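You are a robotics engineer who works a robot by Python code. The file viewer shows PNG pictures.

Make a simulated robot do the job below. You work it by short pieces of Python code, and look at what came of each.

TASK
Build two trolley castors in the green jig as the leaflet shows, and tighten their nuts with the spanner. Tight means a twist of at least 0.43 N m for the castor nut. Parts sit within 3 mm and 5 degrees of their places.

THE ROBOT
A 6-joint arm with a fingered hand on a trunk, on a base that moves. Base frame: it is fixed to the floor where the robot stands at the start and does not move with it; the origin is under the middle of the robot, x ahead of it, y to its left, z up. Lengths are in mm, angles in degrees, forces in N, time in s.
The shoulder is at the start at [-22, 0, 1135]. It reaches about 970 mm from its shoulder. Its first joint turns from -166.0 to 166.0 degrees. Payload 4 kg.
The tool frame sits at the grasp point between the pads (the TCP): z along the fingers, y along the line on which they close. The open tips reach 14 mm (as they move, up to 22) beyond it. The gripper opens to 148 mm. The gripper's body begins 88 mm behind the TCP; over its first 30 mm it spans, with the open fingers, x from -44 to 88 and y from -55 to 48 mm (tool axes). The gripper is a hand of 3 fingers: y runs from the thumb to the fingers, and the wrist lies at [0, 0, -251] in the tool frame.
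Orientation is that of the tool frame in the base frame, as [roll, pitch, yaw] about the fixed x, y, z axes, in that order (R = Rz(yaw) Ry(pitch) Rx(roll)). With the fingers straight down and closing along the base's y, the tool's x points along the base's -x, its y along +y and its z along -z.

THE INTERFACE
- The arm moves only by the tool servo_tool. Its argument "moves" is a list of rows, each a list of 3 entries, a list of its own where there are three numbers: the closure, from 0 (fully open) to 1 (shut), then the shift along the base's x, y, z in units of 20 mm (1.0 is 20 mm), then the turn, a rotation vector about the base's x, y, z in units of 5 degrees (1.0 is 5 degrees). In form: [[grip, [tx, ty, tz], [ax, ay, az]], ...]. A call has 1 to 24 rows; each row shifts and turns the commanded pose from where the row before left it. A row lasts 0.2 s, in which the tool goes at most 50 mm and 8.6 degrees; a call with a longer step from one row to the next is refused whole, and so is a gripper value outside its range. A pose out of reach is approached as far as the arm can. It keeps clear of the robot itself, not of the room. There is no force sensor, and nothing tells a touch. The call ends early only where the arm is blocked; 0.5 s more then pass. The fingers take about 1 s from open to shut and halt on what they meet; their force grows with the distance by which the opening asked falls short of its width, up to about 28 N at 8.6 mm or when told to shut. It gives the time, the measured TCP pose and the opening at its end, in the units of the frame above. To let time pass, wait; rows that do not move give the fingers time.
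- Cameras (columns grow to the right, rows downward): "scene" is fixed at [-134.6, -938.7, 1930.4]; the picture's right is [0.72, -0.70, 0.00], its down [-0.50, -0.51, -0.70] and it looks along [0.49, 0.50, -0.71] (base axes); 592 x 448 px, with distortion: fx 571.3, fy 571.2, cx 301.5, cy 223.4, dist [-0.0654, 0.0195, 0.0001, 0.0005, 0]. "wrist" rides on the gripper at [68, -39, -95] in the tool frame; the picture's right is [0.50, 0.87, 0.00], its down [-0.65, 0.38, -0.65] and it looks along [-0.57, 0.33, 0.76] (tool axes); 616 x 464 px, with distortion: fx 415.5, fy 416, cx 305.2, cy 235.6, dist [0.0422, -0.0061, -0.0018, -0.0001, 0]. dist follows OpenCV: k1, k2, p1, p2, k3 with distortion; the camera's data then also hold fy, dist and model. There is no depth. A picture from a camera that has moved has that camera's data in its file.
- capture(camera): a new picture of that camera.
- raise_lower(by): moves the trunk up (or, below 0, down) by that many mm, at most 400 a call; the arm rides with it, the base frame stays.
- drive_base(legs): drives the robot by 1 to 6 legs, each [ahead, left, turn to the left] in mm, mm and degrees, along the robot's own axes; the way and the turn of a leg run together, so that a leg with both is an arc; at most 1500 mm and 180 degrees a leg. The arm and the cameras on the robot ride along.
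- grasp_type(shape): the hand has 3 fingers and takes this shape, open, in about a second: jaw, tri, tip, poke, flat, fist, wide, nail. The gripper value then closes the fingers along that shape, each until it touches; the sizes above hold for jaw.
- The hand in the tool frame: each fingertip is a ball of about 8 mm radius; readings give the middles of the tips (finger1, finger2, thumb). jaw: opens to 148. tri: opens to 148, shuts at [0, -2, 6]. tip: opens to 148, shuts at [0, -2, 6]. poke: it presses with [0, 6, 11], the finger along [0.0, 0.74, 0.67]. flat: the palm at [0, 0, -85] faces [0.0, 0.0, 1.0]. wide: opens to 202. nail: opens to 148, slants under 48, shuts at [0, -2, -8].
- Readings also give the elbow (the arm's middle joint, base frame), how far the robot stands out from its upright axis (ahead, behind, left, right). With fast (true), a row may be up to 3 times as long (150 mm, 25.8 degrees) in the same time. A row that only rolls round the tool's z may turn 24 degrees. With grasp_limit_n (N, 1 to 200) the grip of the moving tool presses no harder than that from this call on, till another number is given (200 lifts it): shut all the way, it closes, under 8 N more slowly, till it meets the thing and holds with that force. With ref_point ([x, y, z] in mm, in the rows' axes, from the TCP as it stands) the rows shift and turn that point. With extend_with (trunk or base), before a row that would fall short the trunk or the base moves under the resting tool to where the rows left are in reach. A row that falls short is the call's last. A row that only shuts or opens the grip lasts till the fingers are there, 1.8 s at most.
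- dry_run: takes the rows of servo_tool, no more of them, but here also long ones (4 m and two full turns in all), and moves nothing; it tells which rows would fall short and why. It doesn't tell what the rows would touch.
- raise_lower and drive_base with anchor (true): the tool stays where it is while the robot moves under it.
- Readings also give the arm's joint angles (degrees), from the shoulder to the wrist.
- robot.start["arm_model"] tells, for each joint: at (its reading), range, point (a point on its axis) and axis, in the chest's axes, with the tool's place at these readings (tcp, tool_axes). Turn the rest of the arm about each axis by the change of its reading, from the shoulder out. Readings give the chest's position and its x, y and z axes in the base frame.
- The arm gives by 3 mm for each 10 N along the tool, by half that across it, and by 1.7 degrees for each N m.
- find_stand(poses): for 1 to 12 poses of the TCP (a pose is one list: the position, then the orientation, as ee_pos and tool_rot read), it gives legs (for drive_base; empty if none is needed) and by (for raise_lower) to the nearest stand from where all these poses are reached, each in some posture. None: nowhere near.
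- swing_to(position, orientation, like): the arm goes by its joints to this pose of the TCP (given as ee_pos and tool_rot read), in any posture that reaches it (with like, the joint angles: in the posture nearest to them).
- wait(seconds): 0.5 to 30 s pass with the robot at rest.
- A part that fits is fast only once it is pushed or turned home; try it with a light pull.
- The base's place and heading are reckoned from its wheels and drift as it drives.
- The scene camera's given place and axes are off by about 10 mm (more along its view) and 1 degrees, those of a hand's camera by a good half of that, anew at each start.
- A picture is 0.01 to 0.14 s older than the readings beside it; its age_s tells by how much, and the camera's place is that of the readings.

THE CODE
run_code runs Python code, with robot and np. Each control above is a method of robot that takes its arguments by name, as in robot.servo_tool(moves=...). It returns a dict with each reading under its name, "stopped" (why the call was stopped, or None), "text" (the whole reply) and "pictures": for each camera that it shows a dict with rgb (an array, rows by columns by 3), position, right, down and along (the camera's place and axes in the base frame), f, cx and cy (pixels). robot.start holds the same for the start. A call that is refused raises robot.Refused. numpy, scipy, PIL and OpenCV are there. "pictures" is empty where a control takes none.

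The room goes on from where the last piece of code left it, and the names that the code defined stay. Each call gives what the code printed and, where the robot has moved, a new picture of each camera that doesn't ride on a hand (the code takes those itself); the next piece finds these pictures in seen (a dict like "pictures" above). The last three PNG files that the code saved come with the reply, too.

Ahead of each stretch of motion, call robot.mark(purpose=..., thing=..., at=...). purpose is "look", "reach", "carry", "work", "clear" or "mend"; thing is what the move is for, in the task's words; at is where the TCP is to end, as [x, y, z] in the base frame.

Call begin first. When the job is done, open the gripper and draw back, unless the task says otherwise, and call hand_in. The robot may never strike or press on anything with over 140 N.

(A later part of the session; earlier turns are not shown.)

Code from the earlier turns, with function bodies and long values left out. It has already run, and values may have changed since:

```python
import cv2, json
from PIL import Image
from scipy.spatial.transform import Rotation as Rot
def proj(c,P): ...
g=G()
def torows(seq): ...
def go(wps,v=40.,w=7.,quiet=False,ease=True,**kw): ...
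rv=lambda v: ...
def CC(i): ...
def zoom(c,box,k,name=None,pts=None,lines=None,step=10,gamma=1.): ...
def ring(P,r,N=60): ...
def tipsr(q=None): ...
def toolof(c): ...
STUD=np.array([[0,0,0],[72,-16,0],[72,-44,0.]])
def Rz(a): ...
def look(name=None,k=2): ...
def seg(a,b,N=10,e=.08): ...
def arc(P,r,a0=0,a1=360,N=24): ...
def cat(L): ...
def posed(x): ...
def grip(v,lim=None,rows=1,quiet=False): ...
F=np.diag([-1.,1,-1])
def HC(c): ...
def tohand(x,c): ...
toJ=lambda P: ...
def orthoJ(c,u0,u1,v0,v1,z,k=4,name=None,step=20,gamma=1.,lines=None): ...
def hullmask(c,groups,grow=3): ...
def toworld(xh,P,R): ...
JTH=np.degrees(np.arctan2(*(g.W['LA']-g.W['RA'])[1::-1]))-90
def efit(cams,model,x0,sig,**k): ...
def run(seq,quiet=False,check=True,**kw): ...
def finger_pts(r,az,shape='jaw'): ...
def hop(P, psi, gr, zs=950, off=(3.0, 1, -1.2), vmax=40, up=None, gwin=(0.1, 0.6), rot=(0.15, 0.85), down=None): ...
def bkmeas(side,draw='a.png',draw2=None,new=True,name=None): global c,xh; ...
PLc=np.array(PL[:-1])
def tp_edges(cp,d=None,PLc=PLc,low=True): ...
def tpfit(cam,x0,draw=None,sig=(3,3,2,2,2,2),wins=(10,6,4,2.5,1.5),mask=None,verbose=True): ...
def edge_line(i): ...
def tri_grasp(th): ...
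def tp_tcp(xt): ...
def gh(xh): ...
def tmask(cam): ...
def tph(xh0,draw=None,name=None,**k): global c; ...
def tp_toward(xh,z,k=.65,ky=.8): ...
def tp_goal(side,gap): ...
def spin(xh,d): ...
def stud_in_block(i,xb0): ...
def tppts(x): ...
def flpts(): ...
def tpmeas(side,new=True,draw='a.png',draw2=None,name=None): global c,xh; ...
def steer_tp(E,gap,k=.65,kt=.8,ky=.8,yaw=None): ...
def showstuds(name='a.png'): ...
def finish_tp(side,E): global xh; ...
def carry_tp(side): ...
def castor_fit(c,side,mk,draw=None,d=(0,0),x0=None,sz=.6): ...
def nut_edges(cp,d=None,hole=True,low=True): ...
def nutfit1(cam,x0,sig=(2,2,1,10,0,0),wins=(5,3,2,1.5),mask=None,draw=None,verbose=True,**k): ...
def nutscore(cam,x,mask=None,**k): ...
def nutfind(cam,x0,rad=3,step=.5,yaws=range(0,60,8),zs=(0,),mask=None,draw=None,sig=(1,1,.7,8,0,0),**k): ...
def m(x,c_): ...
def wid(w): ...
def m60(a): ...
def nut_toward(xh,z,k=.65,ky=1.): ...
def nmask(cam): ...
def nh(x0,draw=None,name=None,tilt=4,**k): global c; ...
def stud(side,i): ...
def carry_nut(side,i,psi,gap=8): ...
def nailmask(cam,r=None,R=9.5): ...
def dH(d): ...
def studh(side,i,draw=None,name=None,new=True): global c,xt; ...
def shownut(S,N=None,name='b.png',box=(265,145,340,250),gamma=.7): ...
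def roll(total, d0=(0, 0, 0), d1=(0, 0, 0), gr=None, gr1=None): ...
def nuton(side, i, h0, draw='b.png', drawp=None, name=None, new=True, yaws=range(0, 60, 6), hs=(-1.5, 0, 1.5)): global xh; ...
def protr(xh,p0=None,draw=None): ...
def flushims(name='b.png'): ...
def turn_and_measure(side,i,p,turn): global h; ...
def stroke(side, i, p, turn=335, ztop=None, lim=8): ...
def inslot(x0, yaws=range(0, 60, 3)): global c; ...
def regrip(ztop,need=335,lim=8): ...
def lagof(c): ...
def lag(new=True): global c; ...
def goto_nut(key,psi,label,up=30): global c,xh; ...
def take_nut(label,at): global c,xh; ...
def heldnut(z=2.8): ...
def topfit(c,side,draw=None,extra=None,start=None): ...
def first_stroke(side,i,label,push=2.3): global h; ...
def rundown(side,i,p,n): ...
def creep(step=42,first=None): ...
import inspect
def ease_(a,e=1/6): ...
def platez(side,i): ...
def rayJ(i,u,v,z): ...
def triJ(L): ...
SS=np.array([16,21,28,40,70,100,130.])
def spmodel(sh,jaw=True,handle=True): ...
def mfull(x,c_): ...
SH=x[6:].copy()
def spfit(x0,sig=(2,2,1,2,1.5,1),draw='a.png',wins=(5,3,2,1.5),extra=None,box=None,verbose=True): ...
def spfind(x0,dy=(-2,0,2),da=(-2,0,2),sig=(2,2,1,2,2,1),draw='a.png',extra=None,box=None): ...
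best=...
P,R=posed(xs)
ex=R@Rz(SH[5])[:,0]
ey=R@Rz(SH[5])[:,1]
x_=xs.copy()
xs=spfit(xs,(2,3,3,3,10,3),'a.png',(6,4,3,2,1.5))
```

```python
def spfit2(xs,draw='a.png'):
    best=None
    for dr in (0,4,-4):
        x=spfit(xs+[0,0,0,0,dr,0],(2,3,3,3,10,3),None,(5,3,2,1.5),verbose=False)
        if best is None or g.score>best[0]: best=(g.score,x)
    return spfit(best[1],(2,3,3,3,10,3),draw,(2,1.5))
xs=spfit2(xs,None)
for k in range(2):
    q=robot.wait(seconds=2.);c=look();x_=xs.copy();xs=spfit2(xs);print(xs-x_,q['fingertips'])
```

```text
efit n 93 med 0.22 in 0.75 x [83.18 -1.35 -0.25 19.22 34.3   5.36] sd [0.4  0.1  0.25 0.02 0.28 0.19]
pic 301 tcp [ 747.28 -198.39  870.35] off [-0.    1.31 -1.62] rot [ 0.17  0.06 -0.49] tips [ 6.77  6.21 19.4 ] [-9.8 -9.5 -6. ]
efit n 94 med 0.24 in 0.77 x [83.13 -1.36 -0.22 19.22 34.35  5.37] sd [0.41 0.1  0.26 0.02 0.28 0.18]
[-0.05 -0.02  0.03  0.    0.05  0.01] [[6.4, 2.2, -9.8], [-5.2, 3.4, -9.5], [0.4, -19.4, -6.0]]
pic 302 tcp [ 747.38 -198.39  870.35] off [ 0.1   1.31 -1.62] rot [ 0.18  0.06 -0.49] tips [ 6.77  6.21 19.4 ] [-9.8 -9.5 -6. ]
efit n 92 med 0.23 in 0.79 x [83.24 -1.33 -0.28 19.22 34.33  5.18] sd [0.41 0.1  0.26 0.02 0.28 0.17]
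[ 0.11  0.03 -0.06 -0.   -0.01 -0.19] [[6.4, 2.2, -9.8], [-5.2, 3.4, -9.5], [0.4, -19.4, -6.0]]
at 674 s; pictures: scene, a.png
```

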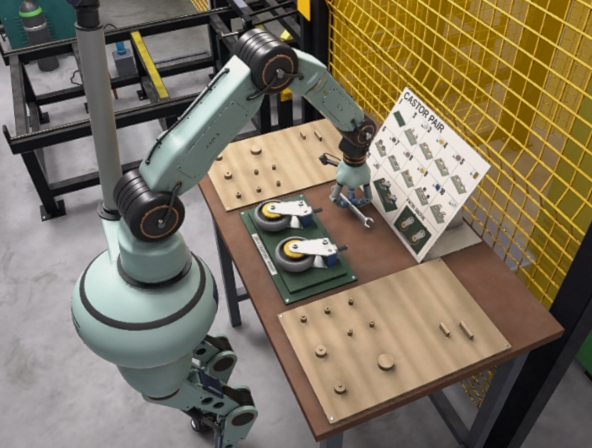

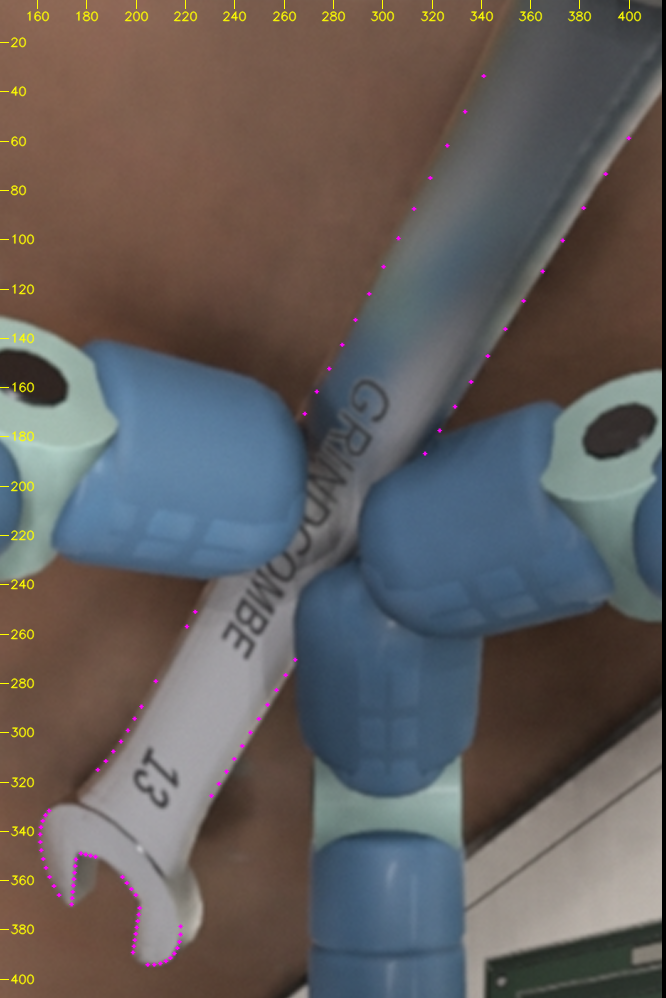

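```python
SH0=SH.copy()
def spmodel(sh,cp=None,jaw=True,handle=True):
    w,xc,cx,Rh,ho,ha=sh[:6];zc,ht,rho=sh[13:16];L=[];xt=cx+np.sqrt(Rh**2-w**2)
    if jaw:
        for s in (1,-1):
            L+=[seg([xc,s*w,-.2],[xt-.8,s*w,-.2],8,.12),seg([xc,s*w,-.1],[xc-.577*(w-1.8),s*1.8,-.1],4,.2)]
        L+=[arc([cx,0,-.4],Rh,38,70,5),arc([cx,0,-.4],Rh,-120,-38,12)]
    if handle:
        ex=Rz(ha)[:,0];ey=Rz(ha)[:,1];s_=np.arange(18,131,3.);O=np.array([cx,0,zc])+ho*ey
        v=np.array([(cp-O)@ey,cp[2]-zc]);v/=np.linalg.norm(v)
        for s in (1,-1):
            n=s*np.array([v[1],-v[0]]);zz=np.tanh(n[1]*12)*(ht-rho)+rho*n[1]
            f=lambda t:O-t[:,None]*ex+(s*(np.interp(t,SS,sh[6:13])-rho)+rho*n[0])[:,None]*ey+[0,0,zz]
            P=f(s_);T=f(s_+.1)-P;L.append((P,T/np.linalg.norm(T,axis=1)[:,None]))
    return cat(L)
ids=[295,296,297,299,302];X0=[[83.14,.95,-20.72,16.32,.19,-.14],[83.67,-.76,3.81,16.51,0,.3],[83.3,-2.97,5.58,17.47,-.47,.31],[83.31,-3.12,1.36,18.1,27.5,3.4],list(xs)]
rs=[(29.3,29.3,28.2),(29.3,29.3,28.2),(8,8.6,19),(6.4,6,19),(6.7,6.2,19.4)]
cams=[HC(CC(i)) for i in ids]
for k,cm in enumerate(cams): cm['k']=k
mks=[nailmask(cm,np.array(r)) for cm,r in zip(cams,rs)]
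def mj(x,c_):
    P,R=posed(x[16+6*c_['k']:22+6*c_['k']]);p,T=spmodel(x[:16],R.T@(c_['position']-P));return c_,P+p@R.T,T@R.T
sh=np.r_[SH0[:4],-.8,SH0[5],SH0[6:]-.5,-2.8,2.2,1.5]
sg=np.r_[.3,0,1,1,1,2,[.6]*7,.5,.4,.4, [2,2,.5,2,.3,.3],[2,2,1,2,.3,.3],[2,2,1,2,1,.3],[2,2,2,2,5,2],[2,2,2,2,5,2]]
x=efit(cams,mj,np.r_[sh,np.ravel(X0)],sg,wins=(5,3,2,1.5),masks=mks,draw='a.png',verbose=False);print(x[:16]);print(x[16:].reshape(-1,6));print(g.sd[:16])
```

```text
[  6.66  -3.6   -1.22  14.59  -1.43 -15.9    8.48   7.75   7.12   6.84
   6.3    6.01   6.03  -3.16   2.44   1.24]
[[ 82.68   0.84 -20.41  16.15  -0.04   0.07]
 [ 83.8   -0.72   3.7   16.21  -0.24   0.25]
 [ 82.93  -3.05   5.76  17.26  -0.54   0.41]
 [ 84.76  -2.77   0.5   18.03  27.39   3.2 ]
 [ 84.79  -0.96  -1.28  19.37  33.91   5.5 ]]
[0.03 0.   0.09 0.06 0.03 0.26 0.13 0.09 0.08 0.07 0.07 0.07 0.08 0.09
 0.27 0.33]
at 674 s; pictures: a.png
```

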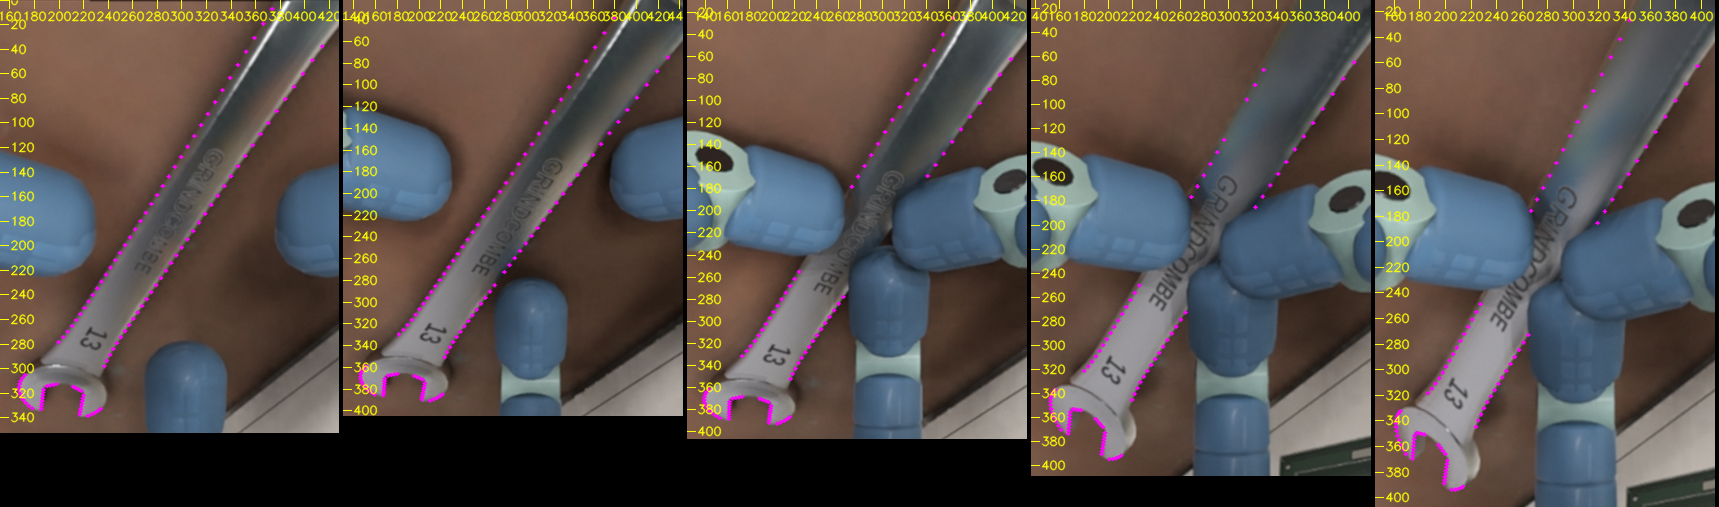

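```python
SH=x[:16].copy()
def spfit(x0,sig=(.15,2,2,3,5,3),draw='a.png',wins=(5,3,2,1.5),extra=None,box=None,verbose=True):
    cam=HC(c)
    def m(x,c_):
        P,R=posed(x);p,T=spmodel(SH,R.T@(c_['position']-P));return c_,P+p@R.T,T@R.T
    mk=nailmask(cam)
    return efit([cam],m,x0,sig,wins=wins,masks=[mk if extra is None else mk|extra],draw=draw,box=box,verbose=verbose)
xs=spfit(np.r_[83.6,-1.2,-.5,19.3,34,5.3],box=(140,300,250,410))
def sp_pose(N,slot,xs,back=0.,pitch=0.):
    # tool pose that puts the jaw's top middle at N (base), slot pointing along J azimuth 'slot'
    Rs=Rz(slot+JTH)@rv([0,pitch,0]);Ps=np.array(N)-back*Rs[:,0];P,R=posed(xs);Rh=Rs@R.T;return Ps-Rh@P,Rh@F
def nutN(side,i,h=7.3): return stud(side,i)+[0,0,h-11.3]
for (side,i),al in ((('L',1),100),(('L',0),66.8),(('R',0),52.6),(('R',1),41.2)):
    for da in (0,-25,-45):
        P,R=sp_pose(nutN(side,i),al+da+180+15,xs);Rh=R@F
        fp=np.vstack([finger_pts(r,az,'nail') for r,az in zip(tipsr()[0],(150,30,-90))]);W=toJ(P+fp@Rh.T)
        tx=robot.dry_run(moves=torows([(g.P+[0,0,100],g.R,1),(P+[0,0,30],R,1),(P,R,1)]))['text'].split('\n')[0]
        print(side,i,al+da,'tcp',toJ(P),'wrist',toJ(P-251*R[:,2]).round(),'low',W[W[:,2].argmin()].round(),'J3',W[11].round(),W[47].round(),tx)
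```

```text
efit n 95 med 0.20 in 0.91 x [83.71 -1.21 -0.59 19.39 34.27  5.23] sd [0.14 0.04 0.1  0.02 0.26 0.16]
L 1 100 tcp [ 62.89 217.07  51.12] wrist [201. 252. 258.] low [ 81. 244.  55.] J3 [ 81. 244.  55.] [ 86. 197.  59.] every row is in reach
L 1 75 tcp [ 98.78 213.12  51.12] wrist [239. 187. 258.] low [126. 230.  55.] J3 [126. 230.  55.] [112. 185.  59.] every row is in reach
L 1 55 tcp [124.16 199.18  51.12] wrist [247. 126. 258.] low [156. 206.  55.] J3 [156. 206.  55.] [127. 168.  59.] every row is in reach
L 0 66.8 tcp [ 37.64 223.92  51.12] wrist [173. 178. 258.] low [ 67. 237.  55.] J3 [ 67. 237.  55.] [ 46. 194.  59.] every row is in reach
L 0 41.8 tcp [ 65.5  200.96  51.12] wrist [168. 102. 258.] low [ 98. 200.  55.] J3 [ 98. 200.  55.] [ 61. 170.  59.] every row is in reach
L 0 21.799999999999997 tcp [ 79.11 175.39  51.12] wrist [142.  47. 258.] low [109. 163.  55.] J3 [109. 163.  55.] [ 64. 148.  59.] every row is in reach
R 0 52.6 tcp [54.56 63.21 51.12] wrist [174. -15. 258.] low [86. 68. 55.] J3 [86. 68. 55.] [56. 32. 59.] every row is in reach
R 0 27.6 tcp [75.94 34.13 51.12] wrist [151. -87. 258.] low [107.  25.  55.] J3 [107.  25.  55.] [64.  6. 59.] every row is in reach
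R 0 7.600000000000001 tcp [82.86  6.   51.12] wrist [ 112. -134.  258.] low [109. -13.  55.] J3 [109. -13.  55.] [ 62. -17.  59.] every row is in reach
R 1 41.2 tcp [137.86  35.    51.12] wrist [240. -65. 258.] low [170.  34.  55.] J3 [170.  34.  55.] [133.   4.  59.] every row is in reach
R 1 16.200000000000003 tcp [153.07   2.26  51.12] wrist [ 203. -131.  258.] low [182. -13.  55.] J3 [182. -13.  55.] [136. -23.  59.] every row is in reach
R 1 -3.799999999999997 tcp [154.29 -26.68  51.12] wrist [ 156. -169.  258.] low [176. -50.  55.] J3 [176. -50.  55.] [129. -45.  59.] every row is in reach
at 674 s; pictures: scene, a.png
```

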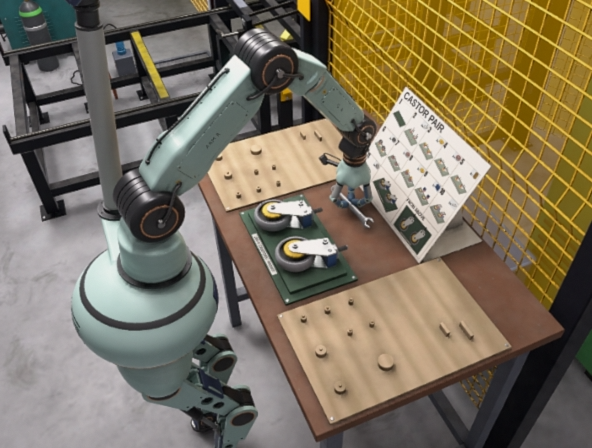

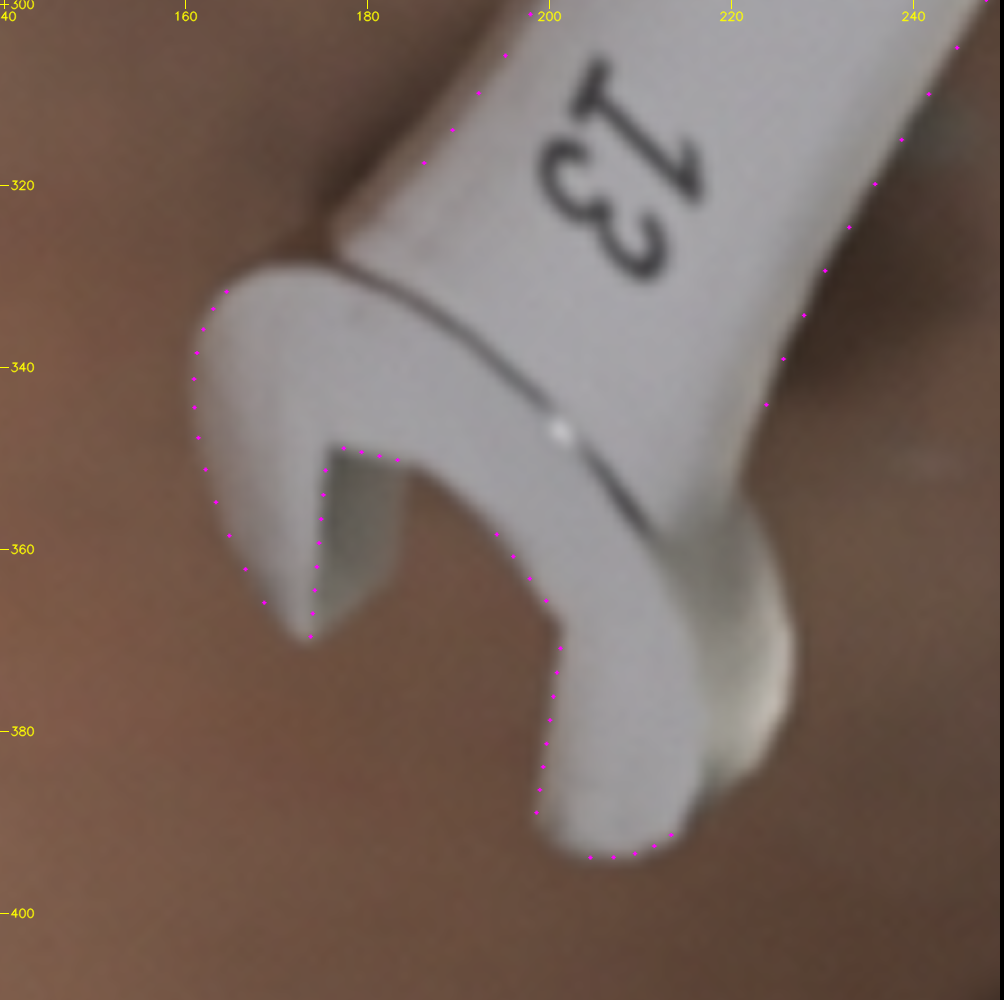

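```python
slot=(g.nyaw[('L',1)]+30-JTH-295+30)%60-30+295;print(slot)
P,R=sp_pose(nutN('L',1,10.5),slot,xs,back=23)
robot.mark(purpose='carry',thing='spanner to the left castor\'s rear nut',at=[float(v) for v in sp_pose(nutN('L',1),slot,xs)[0]])
seq=hop(P,R,1.,zs=955,off=(1,.7,-2),vmax=22,up=50,down=20)
for p_,R_,_ in seq[::2]:
    w=toworld(xs,p_,R_);print(toJ(p_).round(),'jaw',toJ(w[:3]).round(),w[4:].round(),'wrist',toJ(p_-251*R_[:,2]).round())
run(seq)
c=look('b.png');x_=xs.copy();xs=spfit(xs);print(xs-x_)
```

```text
295.11054733239746
[219. 130.  12.] jaw [226.  46.  12.] [ -5. -34.] wrist [219. 130. 263.]
[219. 130.  31.] jaw [226.  46.  31.] [ -5. -34.] wrist [219. 130. 282.]
[219. 130.  50.] jaw [226.  46.  50.] [ -5. -34.] wrist [219. 130. 301.]
[214. 133.  71.] jaw [221.  49.  71.] [ -5. -32.] wrist [223. 135. 322.]
[190. 149.  85.] jaw [197.  65.  86.] [ -4. -27.] wrist [223. 157. 333.]
[157. 170.  90.] jaw [164.  86.  93.] [ -2. -19.] wrist [223. 187. 331.]
[122. 192.  91.] jaw [130. 109.  96.] [ -1. -11.] wrist [220. 218. 320.]
[ 86. 215.  90.] jaw [ 95. 132.  96.] [-0. -4.] wrist [210. 247. 305.]
[ 56. 235.  82.] jaw [ 65. 152.  90.] [-0. -0.] wrist [193. 270. 289.]
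[ 52. 237.  63.] jaw [ 61. 154.  71.] [-0. -0.] wrist [191. 272. 270.]
t 678.9 pos [629.1, -37.4, 926.7] psi -106.0 err [-1.77  1.34  1.71] [-0.16  0.09 -0.23] w 6.1 stop None q [-24.9, 38.9, 0.0, 94.8, 3.6, 74.1, 18.3]
pic 303 tcp [630.26 -37.39 924.35] off [-0.62  1.36 -0.64] rot [-0.03  0.12 -0.33] tips [ 6.77  6.04 19.4 ] [-9.8 -9.2 -6. ]
efit n 82 med 0.25 in 0.84 x [83.68 -0.78 -0.97 19.8  35.42  8.13] sd [0.14 0.05 0.1  0.03 0.36 0.15]
[-0.03  0.43 -0.38  0.41  1.15  2.9 ]
at 679 s; pictures: scene, b.png, a.png
```

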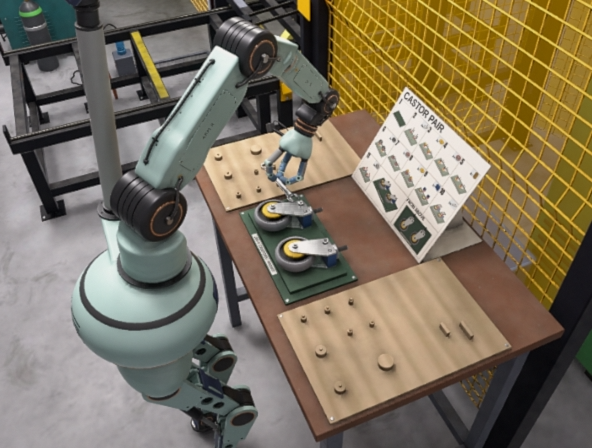

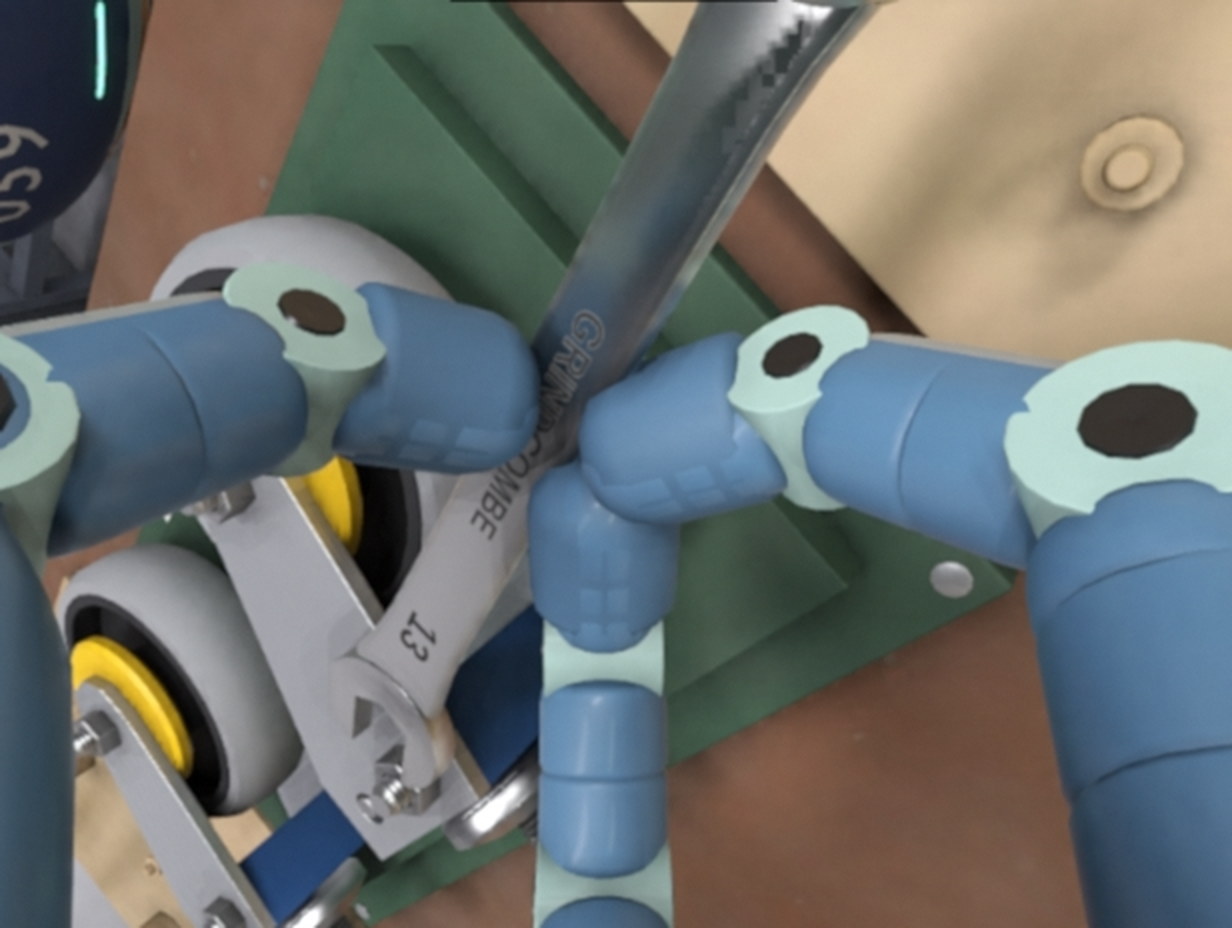

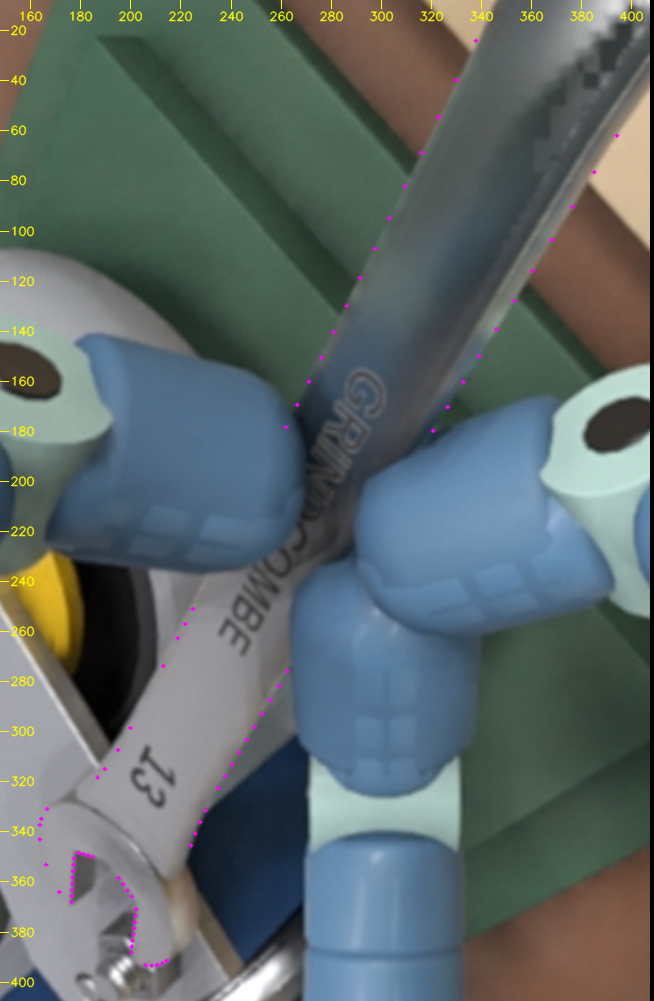

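```python
g.xs0=x_.copy()
def pose6(P,R):
    a=np.degrees(np.arctan2(R[1,0],R[0,0]))
    for _ in range(30):
        v=np.degrees(Rot.from_matrix(R@Rz(a).T).as_rotvec());a+=v[2]
    return np.r_[P,a,v[:2]]
PIV=np.array([SH[2],0,SH[13]])+SH[4]*Rz(SH[5])[:,1]-83*Rz(SH[5])[:,0];HA=Rz(SH[5])
def spdelta(x0,d):
    P,R=posed(x0);Rh=R@HA;R2=Rh@rv([d[4],d[5],d[3]])@HA.T;return P+R@PIV+Rh@np.array(d[:3])-R2@PIV,R2
def sptrack(x0,sig=(.15,.4,.3,1.5,3,1.),draw='a.png',box=None,wins=(3,2,1.5),starts=((0,0),(.7,0),(-.7,0),(0,3),(0,-3))):
    cam=HC(c);mk=nailmask(cam)
    def m(d,c_):
        P,R=spdelta(x0,d);p,T=spmodel(SH,R.T@(c_['position']-P));return c_,P+p@R.T,T@R.T
    best=None
    for a,r in starts:
        d=efit([cam],m,[0,0,0,a,r,0],sig,wins=wins,masks=[mk],verbose=False)
        if best is None or g.score>best[0]: best=(g.score,d)
    d=efit([cam],m,best[1],sig,wins=(1.5,),masks=[mk],draw=draw,box=box,verbose=False);x=pose6(*spdelta(x0,d))
    P0,R0=posed(g.xs0);P,R=posed(x);Rh=R0@HA;g.dsp=np.r_[Rh.T@(P+R@PIV-P0-R0@PIV),np.degrees(Rot.from_matrix(Rh.T@R@HA).as_rotvec())[[2,0,1]]]
    print('spanner vs first hold: shift',g.dsp[:3],'yaw roll pitch',g.dsp[3:],'score %.0f'%best[0]);return x
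xs=sptrack(g.xs0)
def orthoS(x,box=(-25,45,-30,30),z=0,k=14,gamma=.9,lines=(),cam=None):
    cam=cam or HC(c);P,R=posed(x);us=box[1]-(np.arange(int((box[1]-box[0])*k))+.5)/k;vs=box[3]-(np.arange(int((box[3]-box[2])*k))+.5)/k
    U,V=np.meshgrid(us,vs,indexing='ij');uv=proj(cam,P+np.c_[U.ravel(),V.ravel(),np.full(U.size,z)]@R.T).reshape(*U.shape,2).astype(np.float32)
    im=cv2.remap(cam['rgb'],uv[...,0],uv[...,1],cv2.INTER_CUBIC);im=np.clip((im/255.)**gamma*255,0,255).astype(np.uint8);cp=R.T@(cam['position']-P)
    for L,col in lines:
        q=(np.array(L)-P)@R;q=cp+(q-cp)*((z-cp[2])/(q[:,2]-cp[2]))[:,None]
        for p in np.c_[(box[3]-q[:,1])*k-.5,(box[1]-q[:,0])*k-.5]: cv2.circle(im,tuple(int(v) for v in (p*16).round()),22,col,-1,cv2.LINE_AA,4)
    for x_ in range(-20,box[1],10): Y=int((box[1]-x_)*k);cv2.line(im,(0,Y),(8,Y),(255,255,0),1);cv2.putText(im,str(x_),(10,Y+4),0,.4,(255,255,0),1,cv2.LINE_AA)
    for y_ in range(-20,box[3],10): X=int((box[3]-y_)*k);cv2.line(im,(X,0),(X,8),(255,255,0),1);cv2.putText(im,str(y_),(X-8,20),0,.4,(255,255,0),1,cv2.LINE_AA)
    return im
P,R=posed(xs);jp=P+spmodel(SH,handle=False)[0]@R.T
Image.fromarray(np.hstack([orthoS(xs),orthoS(xs,lines=[(jp,(255,0,255))])])).save('b.png')
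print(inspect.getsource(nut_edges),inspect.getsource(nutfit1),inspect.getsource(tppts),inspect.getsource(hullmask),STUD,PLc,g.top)
```

```text
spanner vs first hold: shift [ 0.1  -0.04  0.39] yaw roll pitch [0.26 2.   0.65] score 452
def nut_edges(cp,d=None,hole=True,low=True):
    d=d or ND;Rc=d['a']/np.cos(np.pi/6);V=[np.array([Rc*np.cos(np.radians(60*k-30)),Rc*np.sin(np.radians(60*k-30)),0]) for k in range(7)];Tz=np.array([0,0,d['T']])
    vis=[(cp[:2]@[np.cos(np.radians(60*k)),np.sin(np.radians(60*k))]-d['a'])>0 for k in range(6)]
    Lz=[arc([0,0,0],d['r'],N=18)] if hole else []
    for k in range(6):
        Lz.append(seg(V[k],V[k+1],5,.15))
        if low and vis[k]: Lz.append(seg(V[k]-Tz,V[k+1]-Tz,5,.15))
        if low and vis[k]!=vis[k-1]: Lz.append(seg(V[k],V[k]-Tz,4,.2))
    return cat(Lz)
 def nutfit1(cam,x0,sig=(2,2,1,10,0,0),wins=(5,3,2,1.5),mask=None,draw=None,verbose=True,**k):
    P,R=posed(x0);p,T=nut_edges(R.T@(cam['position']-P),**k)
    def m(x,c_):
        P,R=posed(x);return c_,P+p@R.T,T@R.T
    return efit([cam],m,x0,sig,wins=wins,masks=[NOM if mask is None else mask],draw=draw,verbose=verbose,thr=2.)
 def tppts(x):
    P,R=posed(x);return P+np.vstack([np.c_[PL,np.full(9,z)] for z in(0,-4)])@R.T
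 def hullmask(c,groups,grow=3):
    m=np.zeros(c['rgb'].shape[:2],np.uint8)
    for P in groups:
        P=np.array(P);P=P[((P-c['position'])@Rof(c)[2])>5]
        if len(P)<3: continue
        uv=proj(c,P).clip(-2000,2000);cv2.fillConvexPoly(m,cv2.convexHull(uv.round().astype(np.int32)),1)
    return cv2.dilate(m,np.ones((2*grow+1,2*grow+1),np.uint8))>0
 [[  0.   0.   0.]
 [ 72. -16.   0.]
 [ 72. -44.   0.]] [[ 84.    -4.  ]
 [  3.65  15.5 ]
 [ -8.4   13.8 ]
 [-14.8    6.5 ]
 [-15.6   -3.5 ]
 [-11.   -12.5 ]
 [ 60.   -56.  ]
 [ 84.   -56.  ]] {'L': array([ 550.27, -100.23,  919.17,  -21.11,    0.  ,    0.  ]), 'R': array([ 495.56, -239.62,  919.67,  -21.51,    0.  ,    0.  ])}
at 679 s; pictures: a.png, b.png
```

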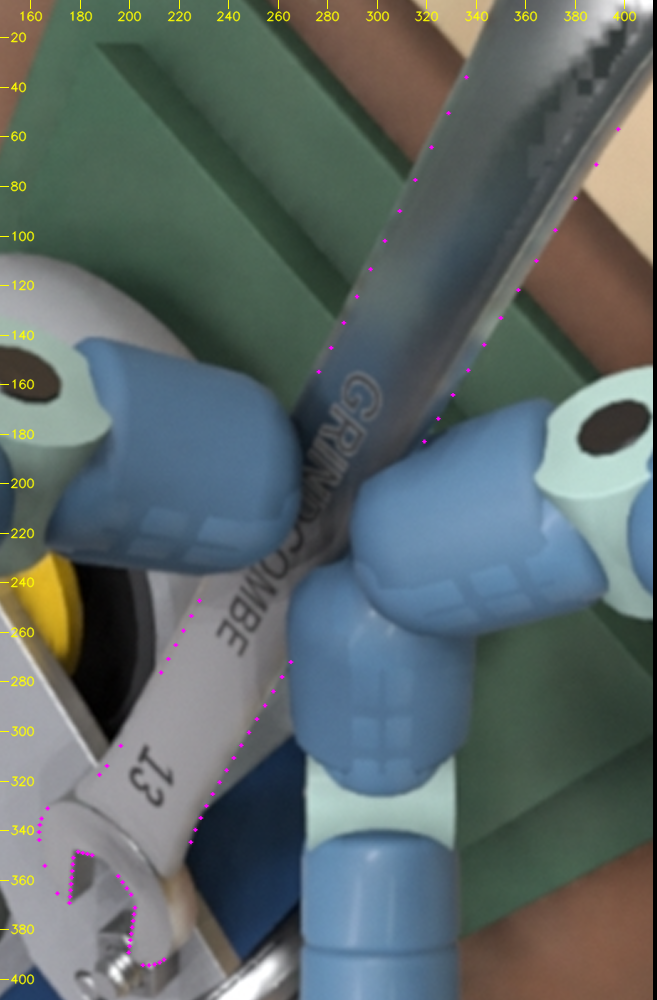

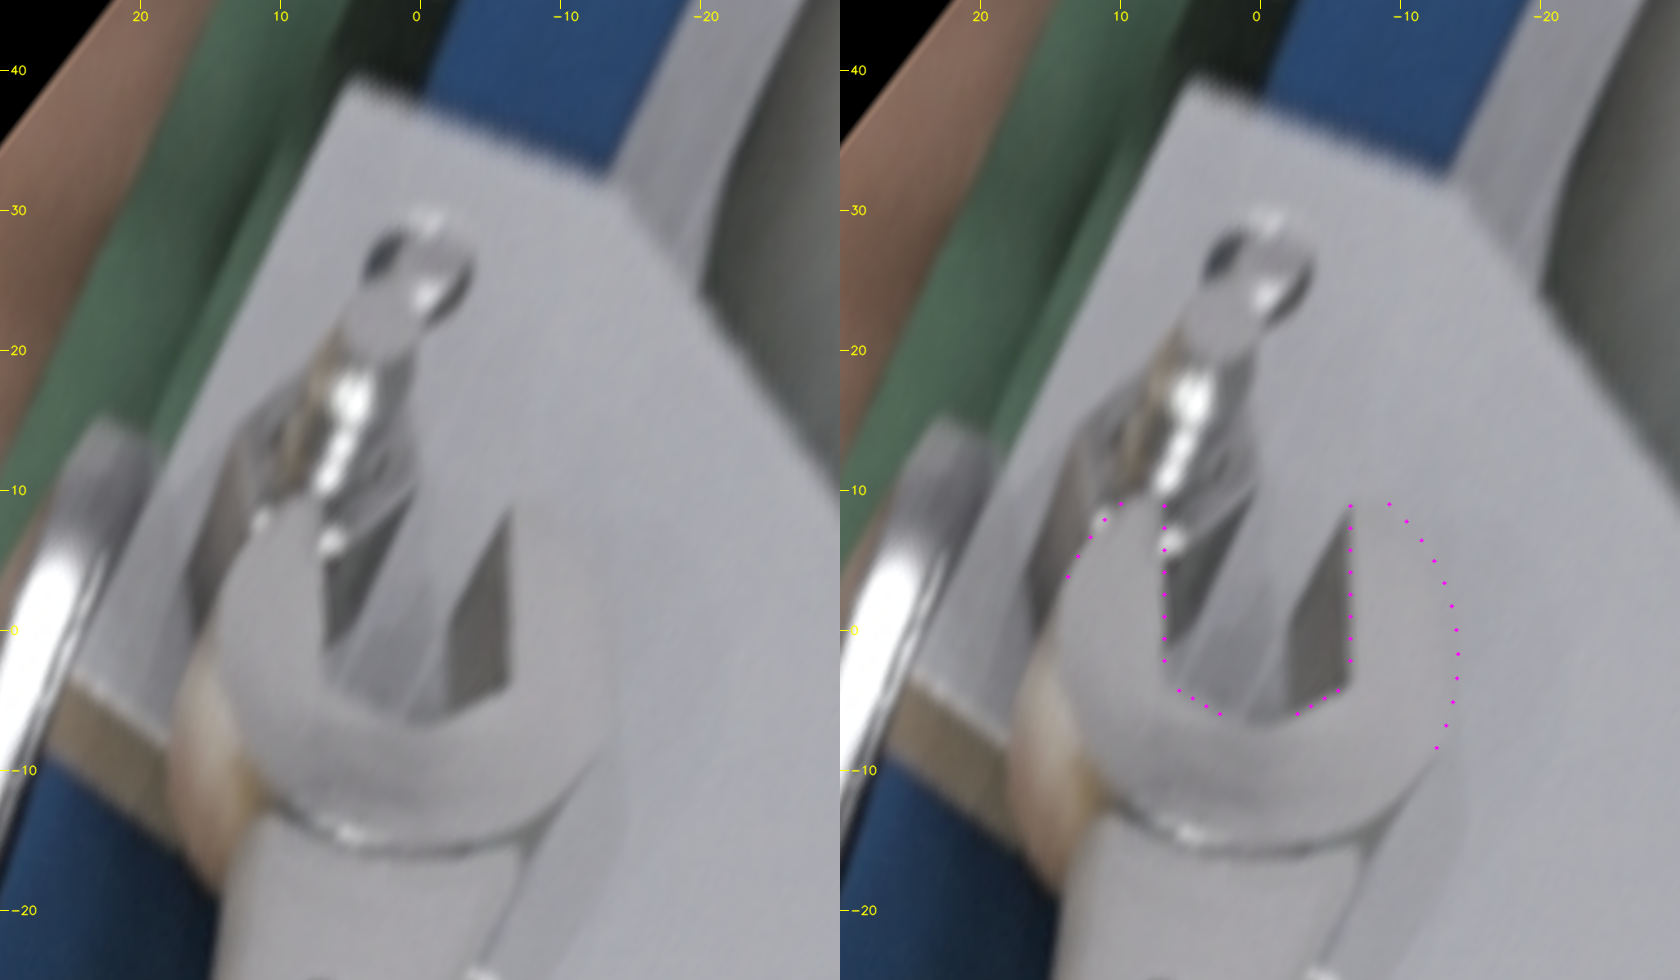

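```python
def spmask(cam,x,grow=2):
    P,R=posed(x);w,xc,cx,Rh=SH[:4];G=[]
    for s in (1,-1):
        a=np.radians(np.linspace(33,150,14));q=np.r_[np.c_[cx+Rh*np.cos(a),s*Rh*np.sin(a)],[[9.5,s*w],[xc,s*w]]];G.append(q)
    a=np.radians(np.linspace(120,240,10));G.append(np.r_[np.c_[cx+Rh*np.cos(a),Rh*np.sin(a)],[[-6.5,6],[-6.5,-6]]])
    for s0,s1,h0,h1 in ((10,30,9.5,7.2),(30,145,7.2,6.5)):
        G.append(np.array([(np.array([cx,0,0])-s*HA[:,0]+(SH[4]+k*h)*HA[:,1])[:2] for s,h in ((s0,h0),(s1,h1)) for k in (1,-1)]))
    return hullmask(cam,[P+np.vstack([np.c_[q,np.full(len(q),z)] for z in (0,-5.8)])@R.T for q in G],grow)
def castfit(side,i,ny=None,draw='a.png',sg=(2,2,1.,.7,.4,.4,5),start=None,box=None,dys=(0,),thr=2.5):
    cam=HC(c);x0=pose6(*[f(*toolof(c),*posed(g.top[side])) for f in (lambda P,R,Po,Ro:(R@F).T@(Po-P),lambda P,R,Po,Ro:(R@F).T@Ro)])
    P0,R0=posed(x0);cp=R0.T@(cam['position']-P0);ny=(g.nyaw[side,i] if ny is None else ny)-g.top[side][3]
    mk=nailmask(cam)|spmask(cam,xs);Lz=[];n=len(PLc)
    nutpts=lambda j:P0+np.vstack([ring(STUD[j]+[0,0,z],r) for z,r in ((0,7.6),(6.5,7.6),(11.4,3.5))])@R0.T
    hn=hullmask(cam,[nutpts(0),nutpts(1)],2);hm=hullmask(cam,[tppts(x0)],5)
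    def free(qT,m):
        q,T=qT;uv=proj(cam,P0+q@R0.T).round().astype(int).clip(0,[615,463]);k=~m[uv[:,1],uv[:,0]];return q[k],T[k]
    Lz.append(free(arc(STUD[2],4.5,N=16),hn))
    for j in range(n):
        a,b=np.r_[PLc[j],0],np.r_[PLc[(j+1)%n],0];L=np.linalg.norm(b-a);t=(b-a)/L;nn=np.array([t[1],-t[0],0]);N=max(3,int(L/2.5));e=min(.2,2/L);Lz.append(free(seg(a,b,N,e),hn))
        if (cp-a)@nn>25: Lz.append(free(seg(a-[0,0,4],b-[0,0,4],N,e),hn))
    Lz.append(free(arc([0,0,-11.3],41.6,N=72),hm|hn));p,T=cat(Lz);Nc=STUD[i]+[0,0,6.5]
    def m(d,c_):
        R=R0@rv([d[4],d[5],d[3]]);P=P0+R0@(np.array(d[:3])+STUD[i])-R@STUD[i];Rn=Rz(ny+d[6])
        q,t=nut_edges(Rz(ny+dy0).T@(cp-Nc),hole=False);return c_,P+np.vstack([p,Nc+q@Rn.T])@R.T,np.vstack([T,t@Rn.T])@R.T
    best=None
    for dy0 in dys:
      for d in ((0,0),(1.5,0),(-1.5,0),(0,1.5),(0,-1.5)):
        x=efit([cam],m,[*d,0,0,0,0,dy0],sg,wins=(5,3,2,1.5),masks=[mk],verbose=False,thr=thr)
        if best is None or g.score>best[0]: best=(g.score,x,dy0)
    dy0=best[2];d=efit([cam],m,best[1],sg,wins=(2,1.5),masks=[mk],draw=draw,box=box,verbose=False,thr=thr)
    R=R0@rv([d[4],d[5],d[3]]);S=P0+R0@(np.array(d[:3])+STUD[i]);g.cast=(S,R,ny+d[6]);g.cd=d
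    Ps,Rs=posed(xs);rel=pose6(Rs.T@(S-Ps),Rs.T@R@Rz(ny+d[6]));rel[3]=m60(rel[3]-30);g.rel=rel
    print('castor shift',d[:3],'yaw/tilts',d[3:6],'nut world yaw %.1f'%((ny+d[6]+d[3]+g.top[side][3])%60),'sd',g.sd[[0,1,2,6]])
    print('stud foot in jaw frame: ahead %.2f left %.2f z %.2f | nut turned %.1f | tilts'%tuple(rel[:4]),rel[4:]);return rel
def shownutS(name='b.png',box=(-20,40,-28,28),z=0):
    S,R,a=g.cast;cam=HC(c);Rn=R@Rz(a);Nc=S+R[:,2]*6.5;q,_=nut_edges(Rn.T@(cam['position']-Nc),hole=False);P,Rs=posed(xs);jp=P+spmodel(SH,handle=False)[0]@Rs.T
    low=P+np.vstack([seg([SH[1],-SH[0],-5.7],[5,-SH[0],-5.7],6)[0]])@Rs.T
    L=[(Nc+q@Rn.T,(0,255,0)),(S+R[:,2]*11.3+arc([0,0,0],2.93,N=12)[0]@R.T,(255,255,0)),(jp,(255,0,255)),(low,(255,0,255))]
    Image.fromarray(np.hstack([orthoS(xs,box,z,k=15),orthoS(xs,box,z,k=15,lines=L)])).save(name)
rel=castfit('L',1);shownutS()
```

```text
castor shift [0.37 0.32 0.11] yaw/tilts [-0.28 -0.83  0.1 ] nut world yaw 13.6 sd [0.05 0.54 0.28 1.81]
stud foot in jaw frame: ahead 23.17 left 1.94 z -12.09 | nut turned 10.0 | tilts [-2.41 -0.76]
at 679 s; pictures: a.png, b.png
```

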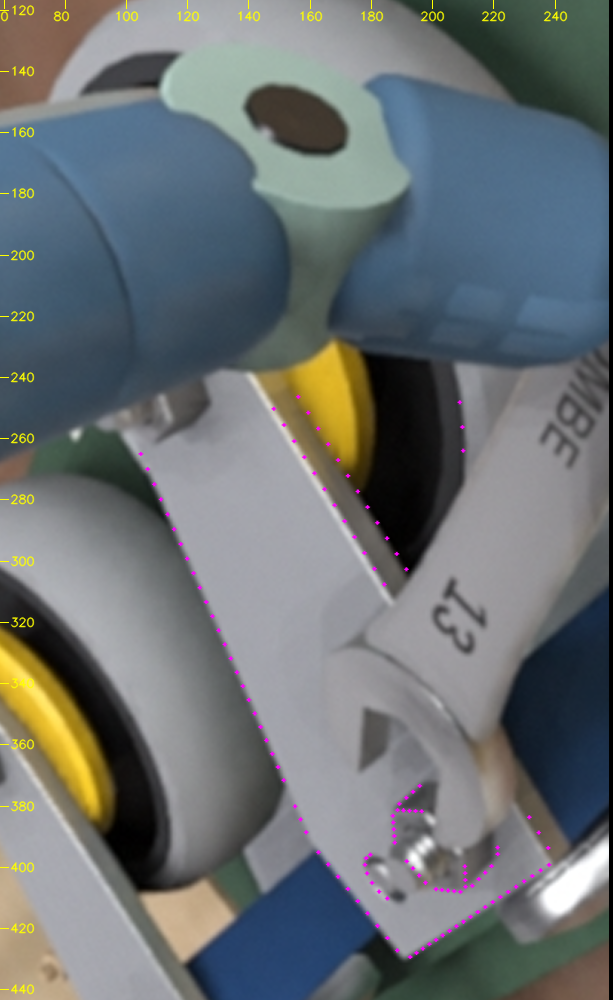

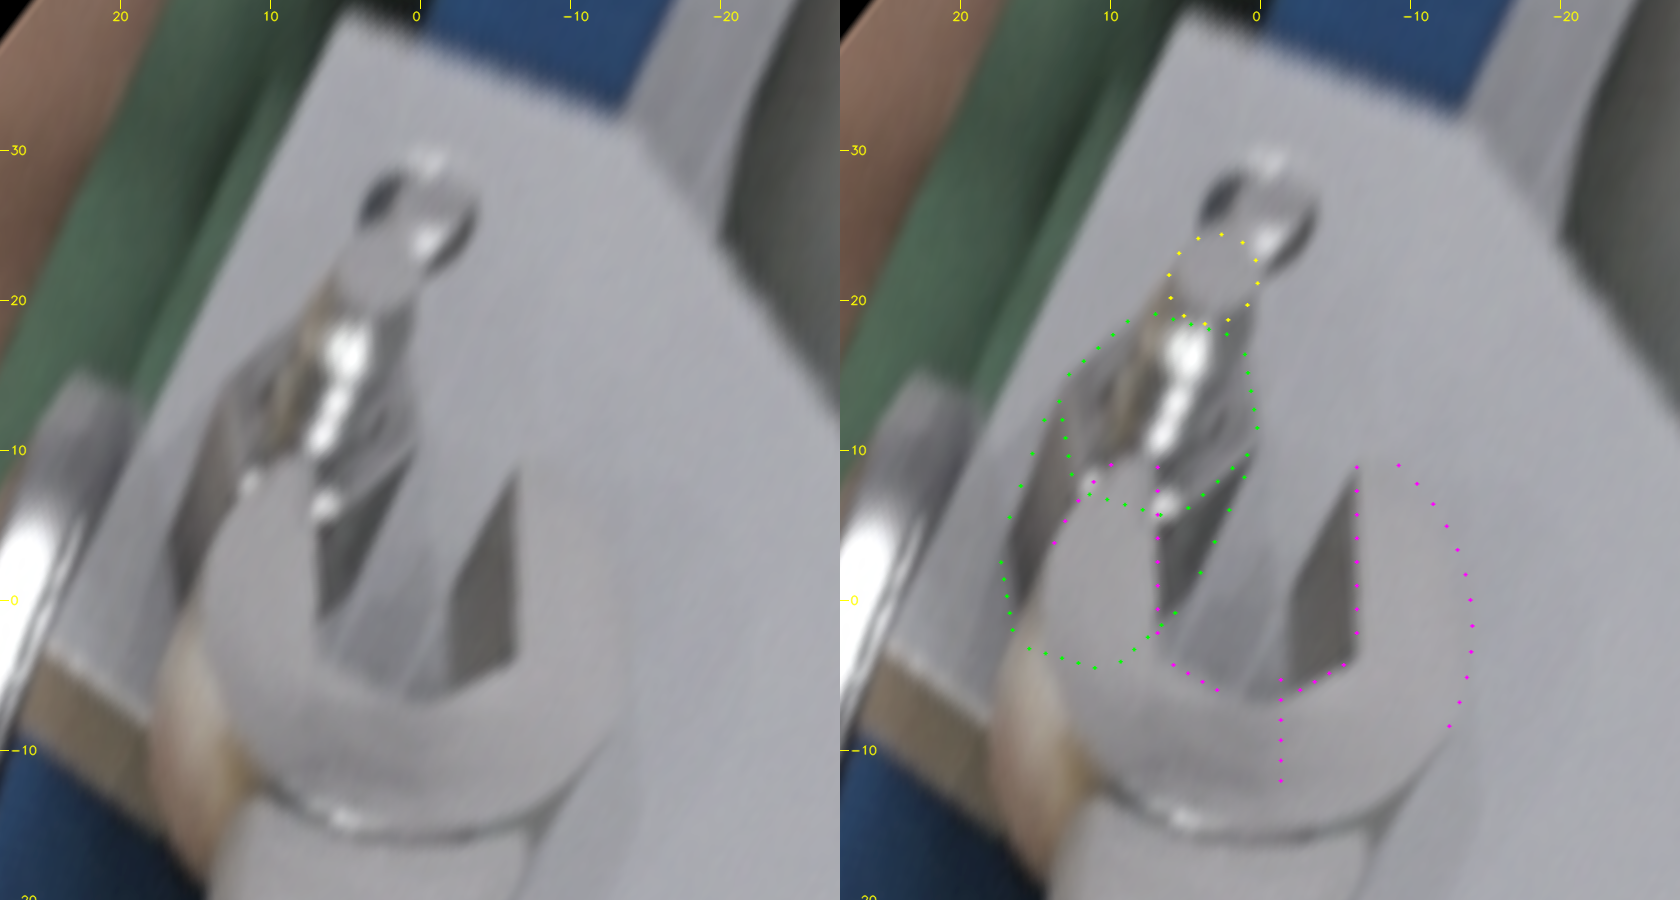

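```python
Nw=stud('L',1)-[0,0,4.8];L=[]
for i in range(245,304):
    cc=CC(i);uv=proj(cc,Nw[None])[0];v=Nw-cc['position']
    if v@np.array(cc['along'])>.7*np.linalg.norm(v) and 10<uv[0]<606 and 10<uv[1]<454: L.append(i)
print(L)
ims=[]
for i in [j for j in L if j>=254][:7]+[303]:
    im=orthoJ(CC(i),58,86,120,148,57,k=15,gamma=.8,step=10);cv2.putText(im,str(i),(340,410),0,.8,(0,255,255),2);ims.append(im)
ims+=[ims[0]*0]*(8-len(ims));Image.fromarray(np.vstack([np.hstack(ims[:4]),np.hstack(ims[4:8])])).save('a.png')
```

```text
[245, 246, 247, 248, 249, 250, 262, 263, 264, 268, 269, 270, 271, 272, 273, 274, 279, 280, 284, 285, 286, 303]
at 679 s; pictures: a.png
```

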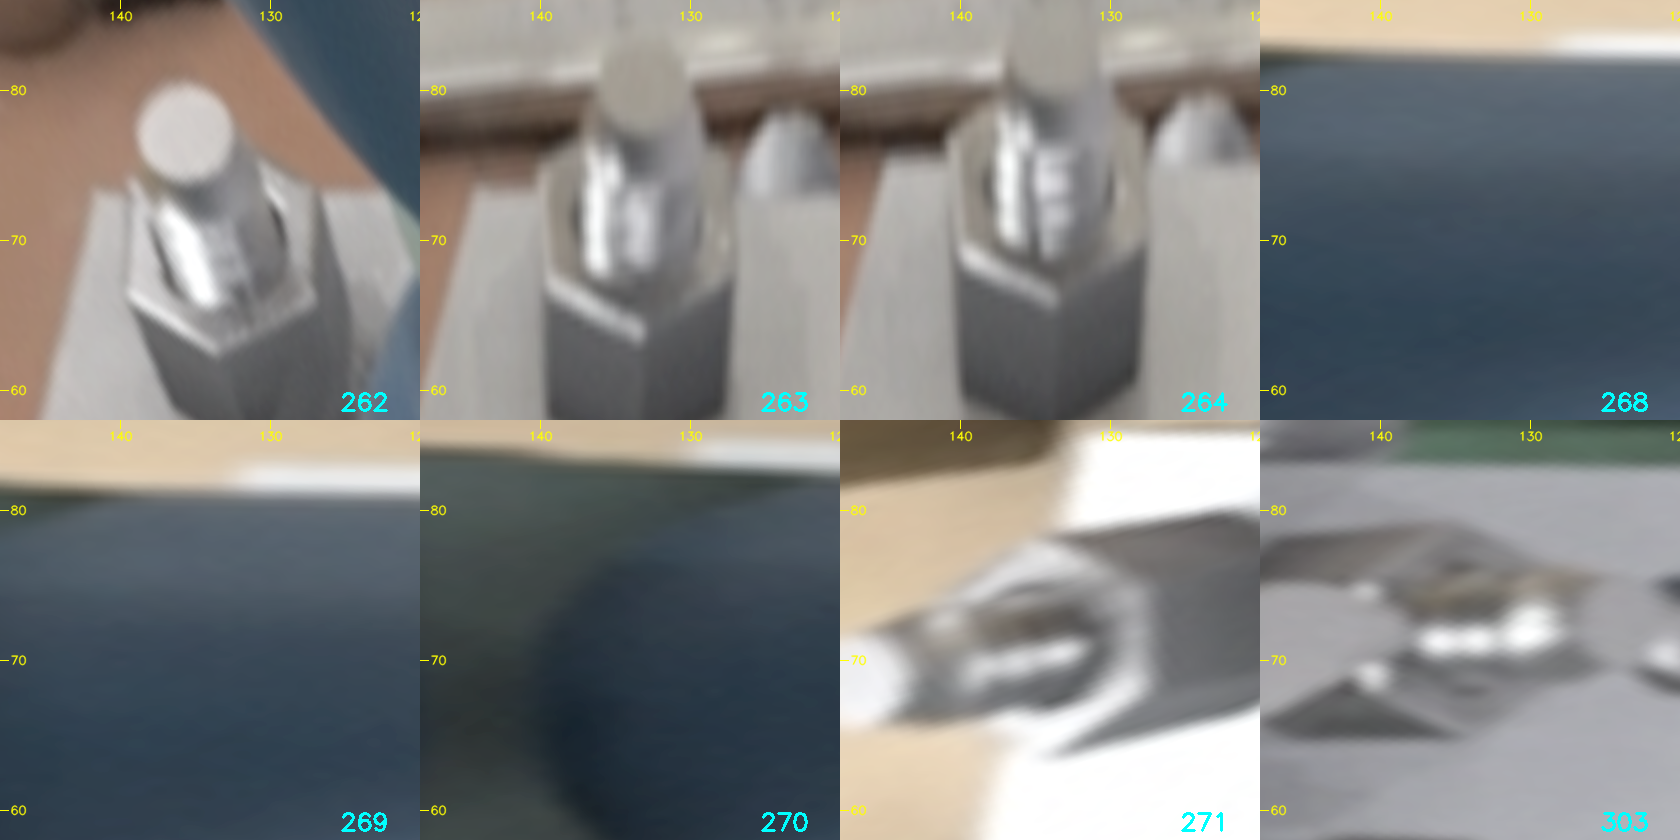

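```python
def nutyaw(pid,side,i,y0,show=True):
    cc=CC(pid);cam=HC(cc);best=None;Nw=stud(side,i)-[0,0,4.8]
    for dy in (-6,0,6):
      for du in (-1.5,0,1.5):
        for dv in (-1.5,0,1.5):
            x0=tohand(np.r_[Nw+[du,dv,0],y0+dy,0,0],cc);x=nutfit1(cam,x0,(2,2,.7,10,0,0),(4,3,2,1.5),verbose=False,hole=False)
            if best is None or g.score>best[0]: best=(g.score,x,g.sd[3])
    x=best[1];P,R=posed(x);q,_=nut_edges(R.T@(cam['position']-P),hole=False);uv=proj(cam,P+q@R.T);m=uv.mean(0);hw=np.ptp(uv,axis=0).max()*.62
    w=toworld(x,*toolof(cc))[3]%60;im=zoom(cam,(m[0]-hw,m[1]-hw,m[0]+hw,m[1]+hw),425/(2*hw),pts=uv,gamma=.8,step=50);im=cv2.resize(im,(420,420));cv2.putText(im,'%d %s%d %.1f'%(pid,side,i,w),(200,410),0,.7,(0,255,255),2);print(pid,side,i,'%.1f'%w,'sd %.1f score %.0f'%(best[2],best[0]));return im
ims=[nutyaw(*a) for a in ((250,'L',1,8),(262,'L',1,8),(263,'L',1,8),(264,'L',1,8),(264,'L',0,30),(280,'R',1,5),(284,'R',1,5),(285,'R',1,5),(286,'R',1,5),(294,'R',0,16),(268,'L',0,30),(270,'L',0,30))]
Image.fromarray(np.vstack([np.hstack(ims[k:k+4]) for k in (0,4,8)])).save('a.png')
```

```text
250 L 1 3.8 sd 0.6 score 189
262 L 1 7.7 sd 1.1 score 258
263 L 1 5.7 sd 0.8 score 289
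264 L 1 5.7 sd 0.8 score 291
264 L 0 30.5 sd 0.6 score 269
280 R 1 6.4 sd 0.6 score 276
284 R 1 4.7 sd 0.5 score 312
285 R 1 5.4 sd 0.6 score 266
286 R 1 4.8 sd 0.6 score 245
294 R 0 15.9 sd 0.7 score 216
268 L 0 33.3 sd 1.7 score 320
270 L 0 27.2 sd 2.1 score 325
at 679 s; pictures: a.png
```

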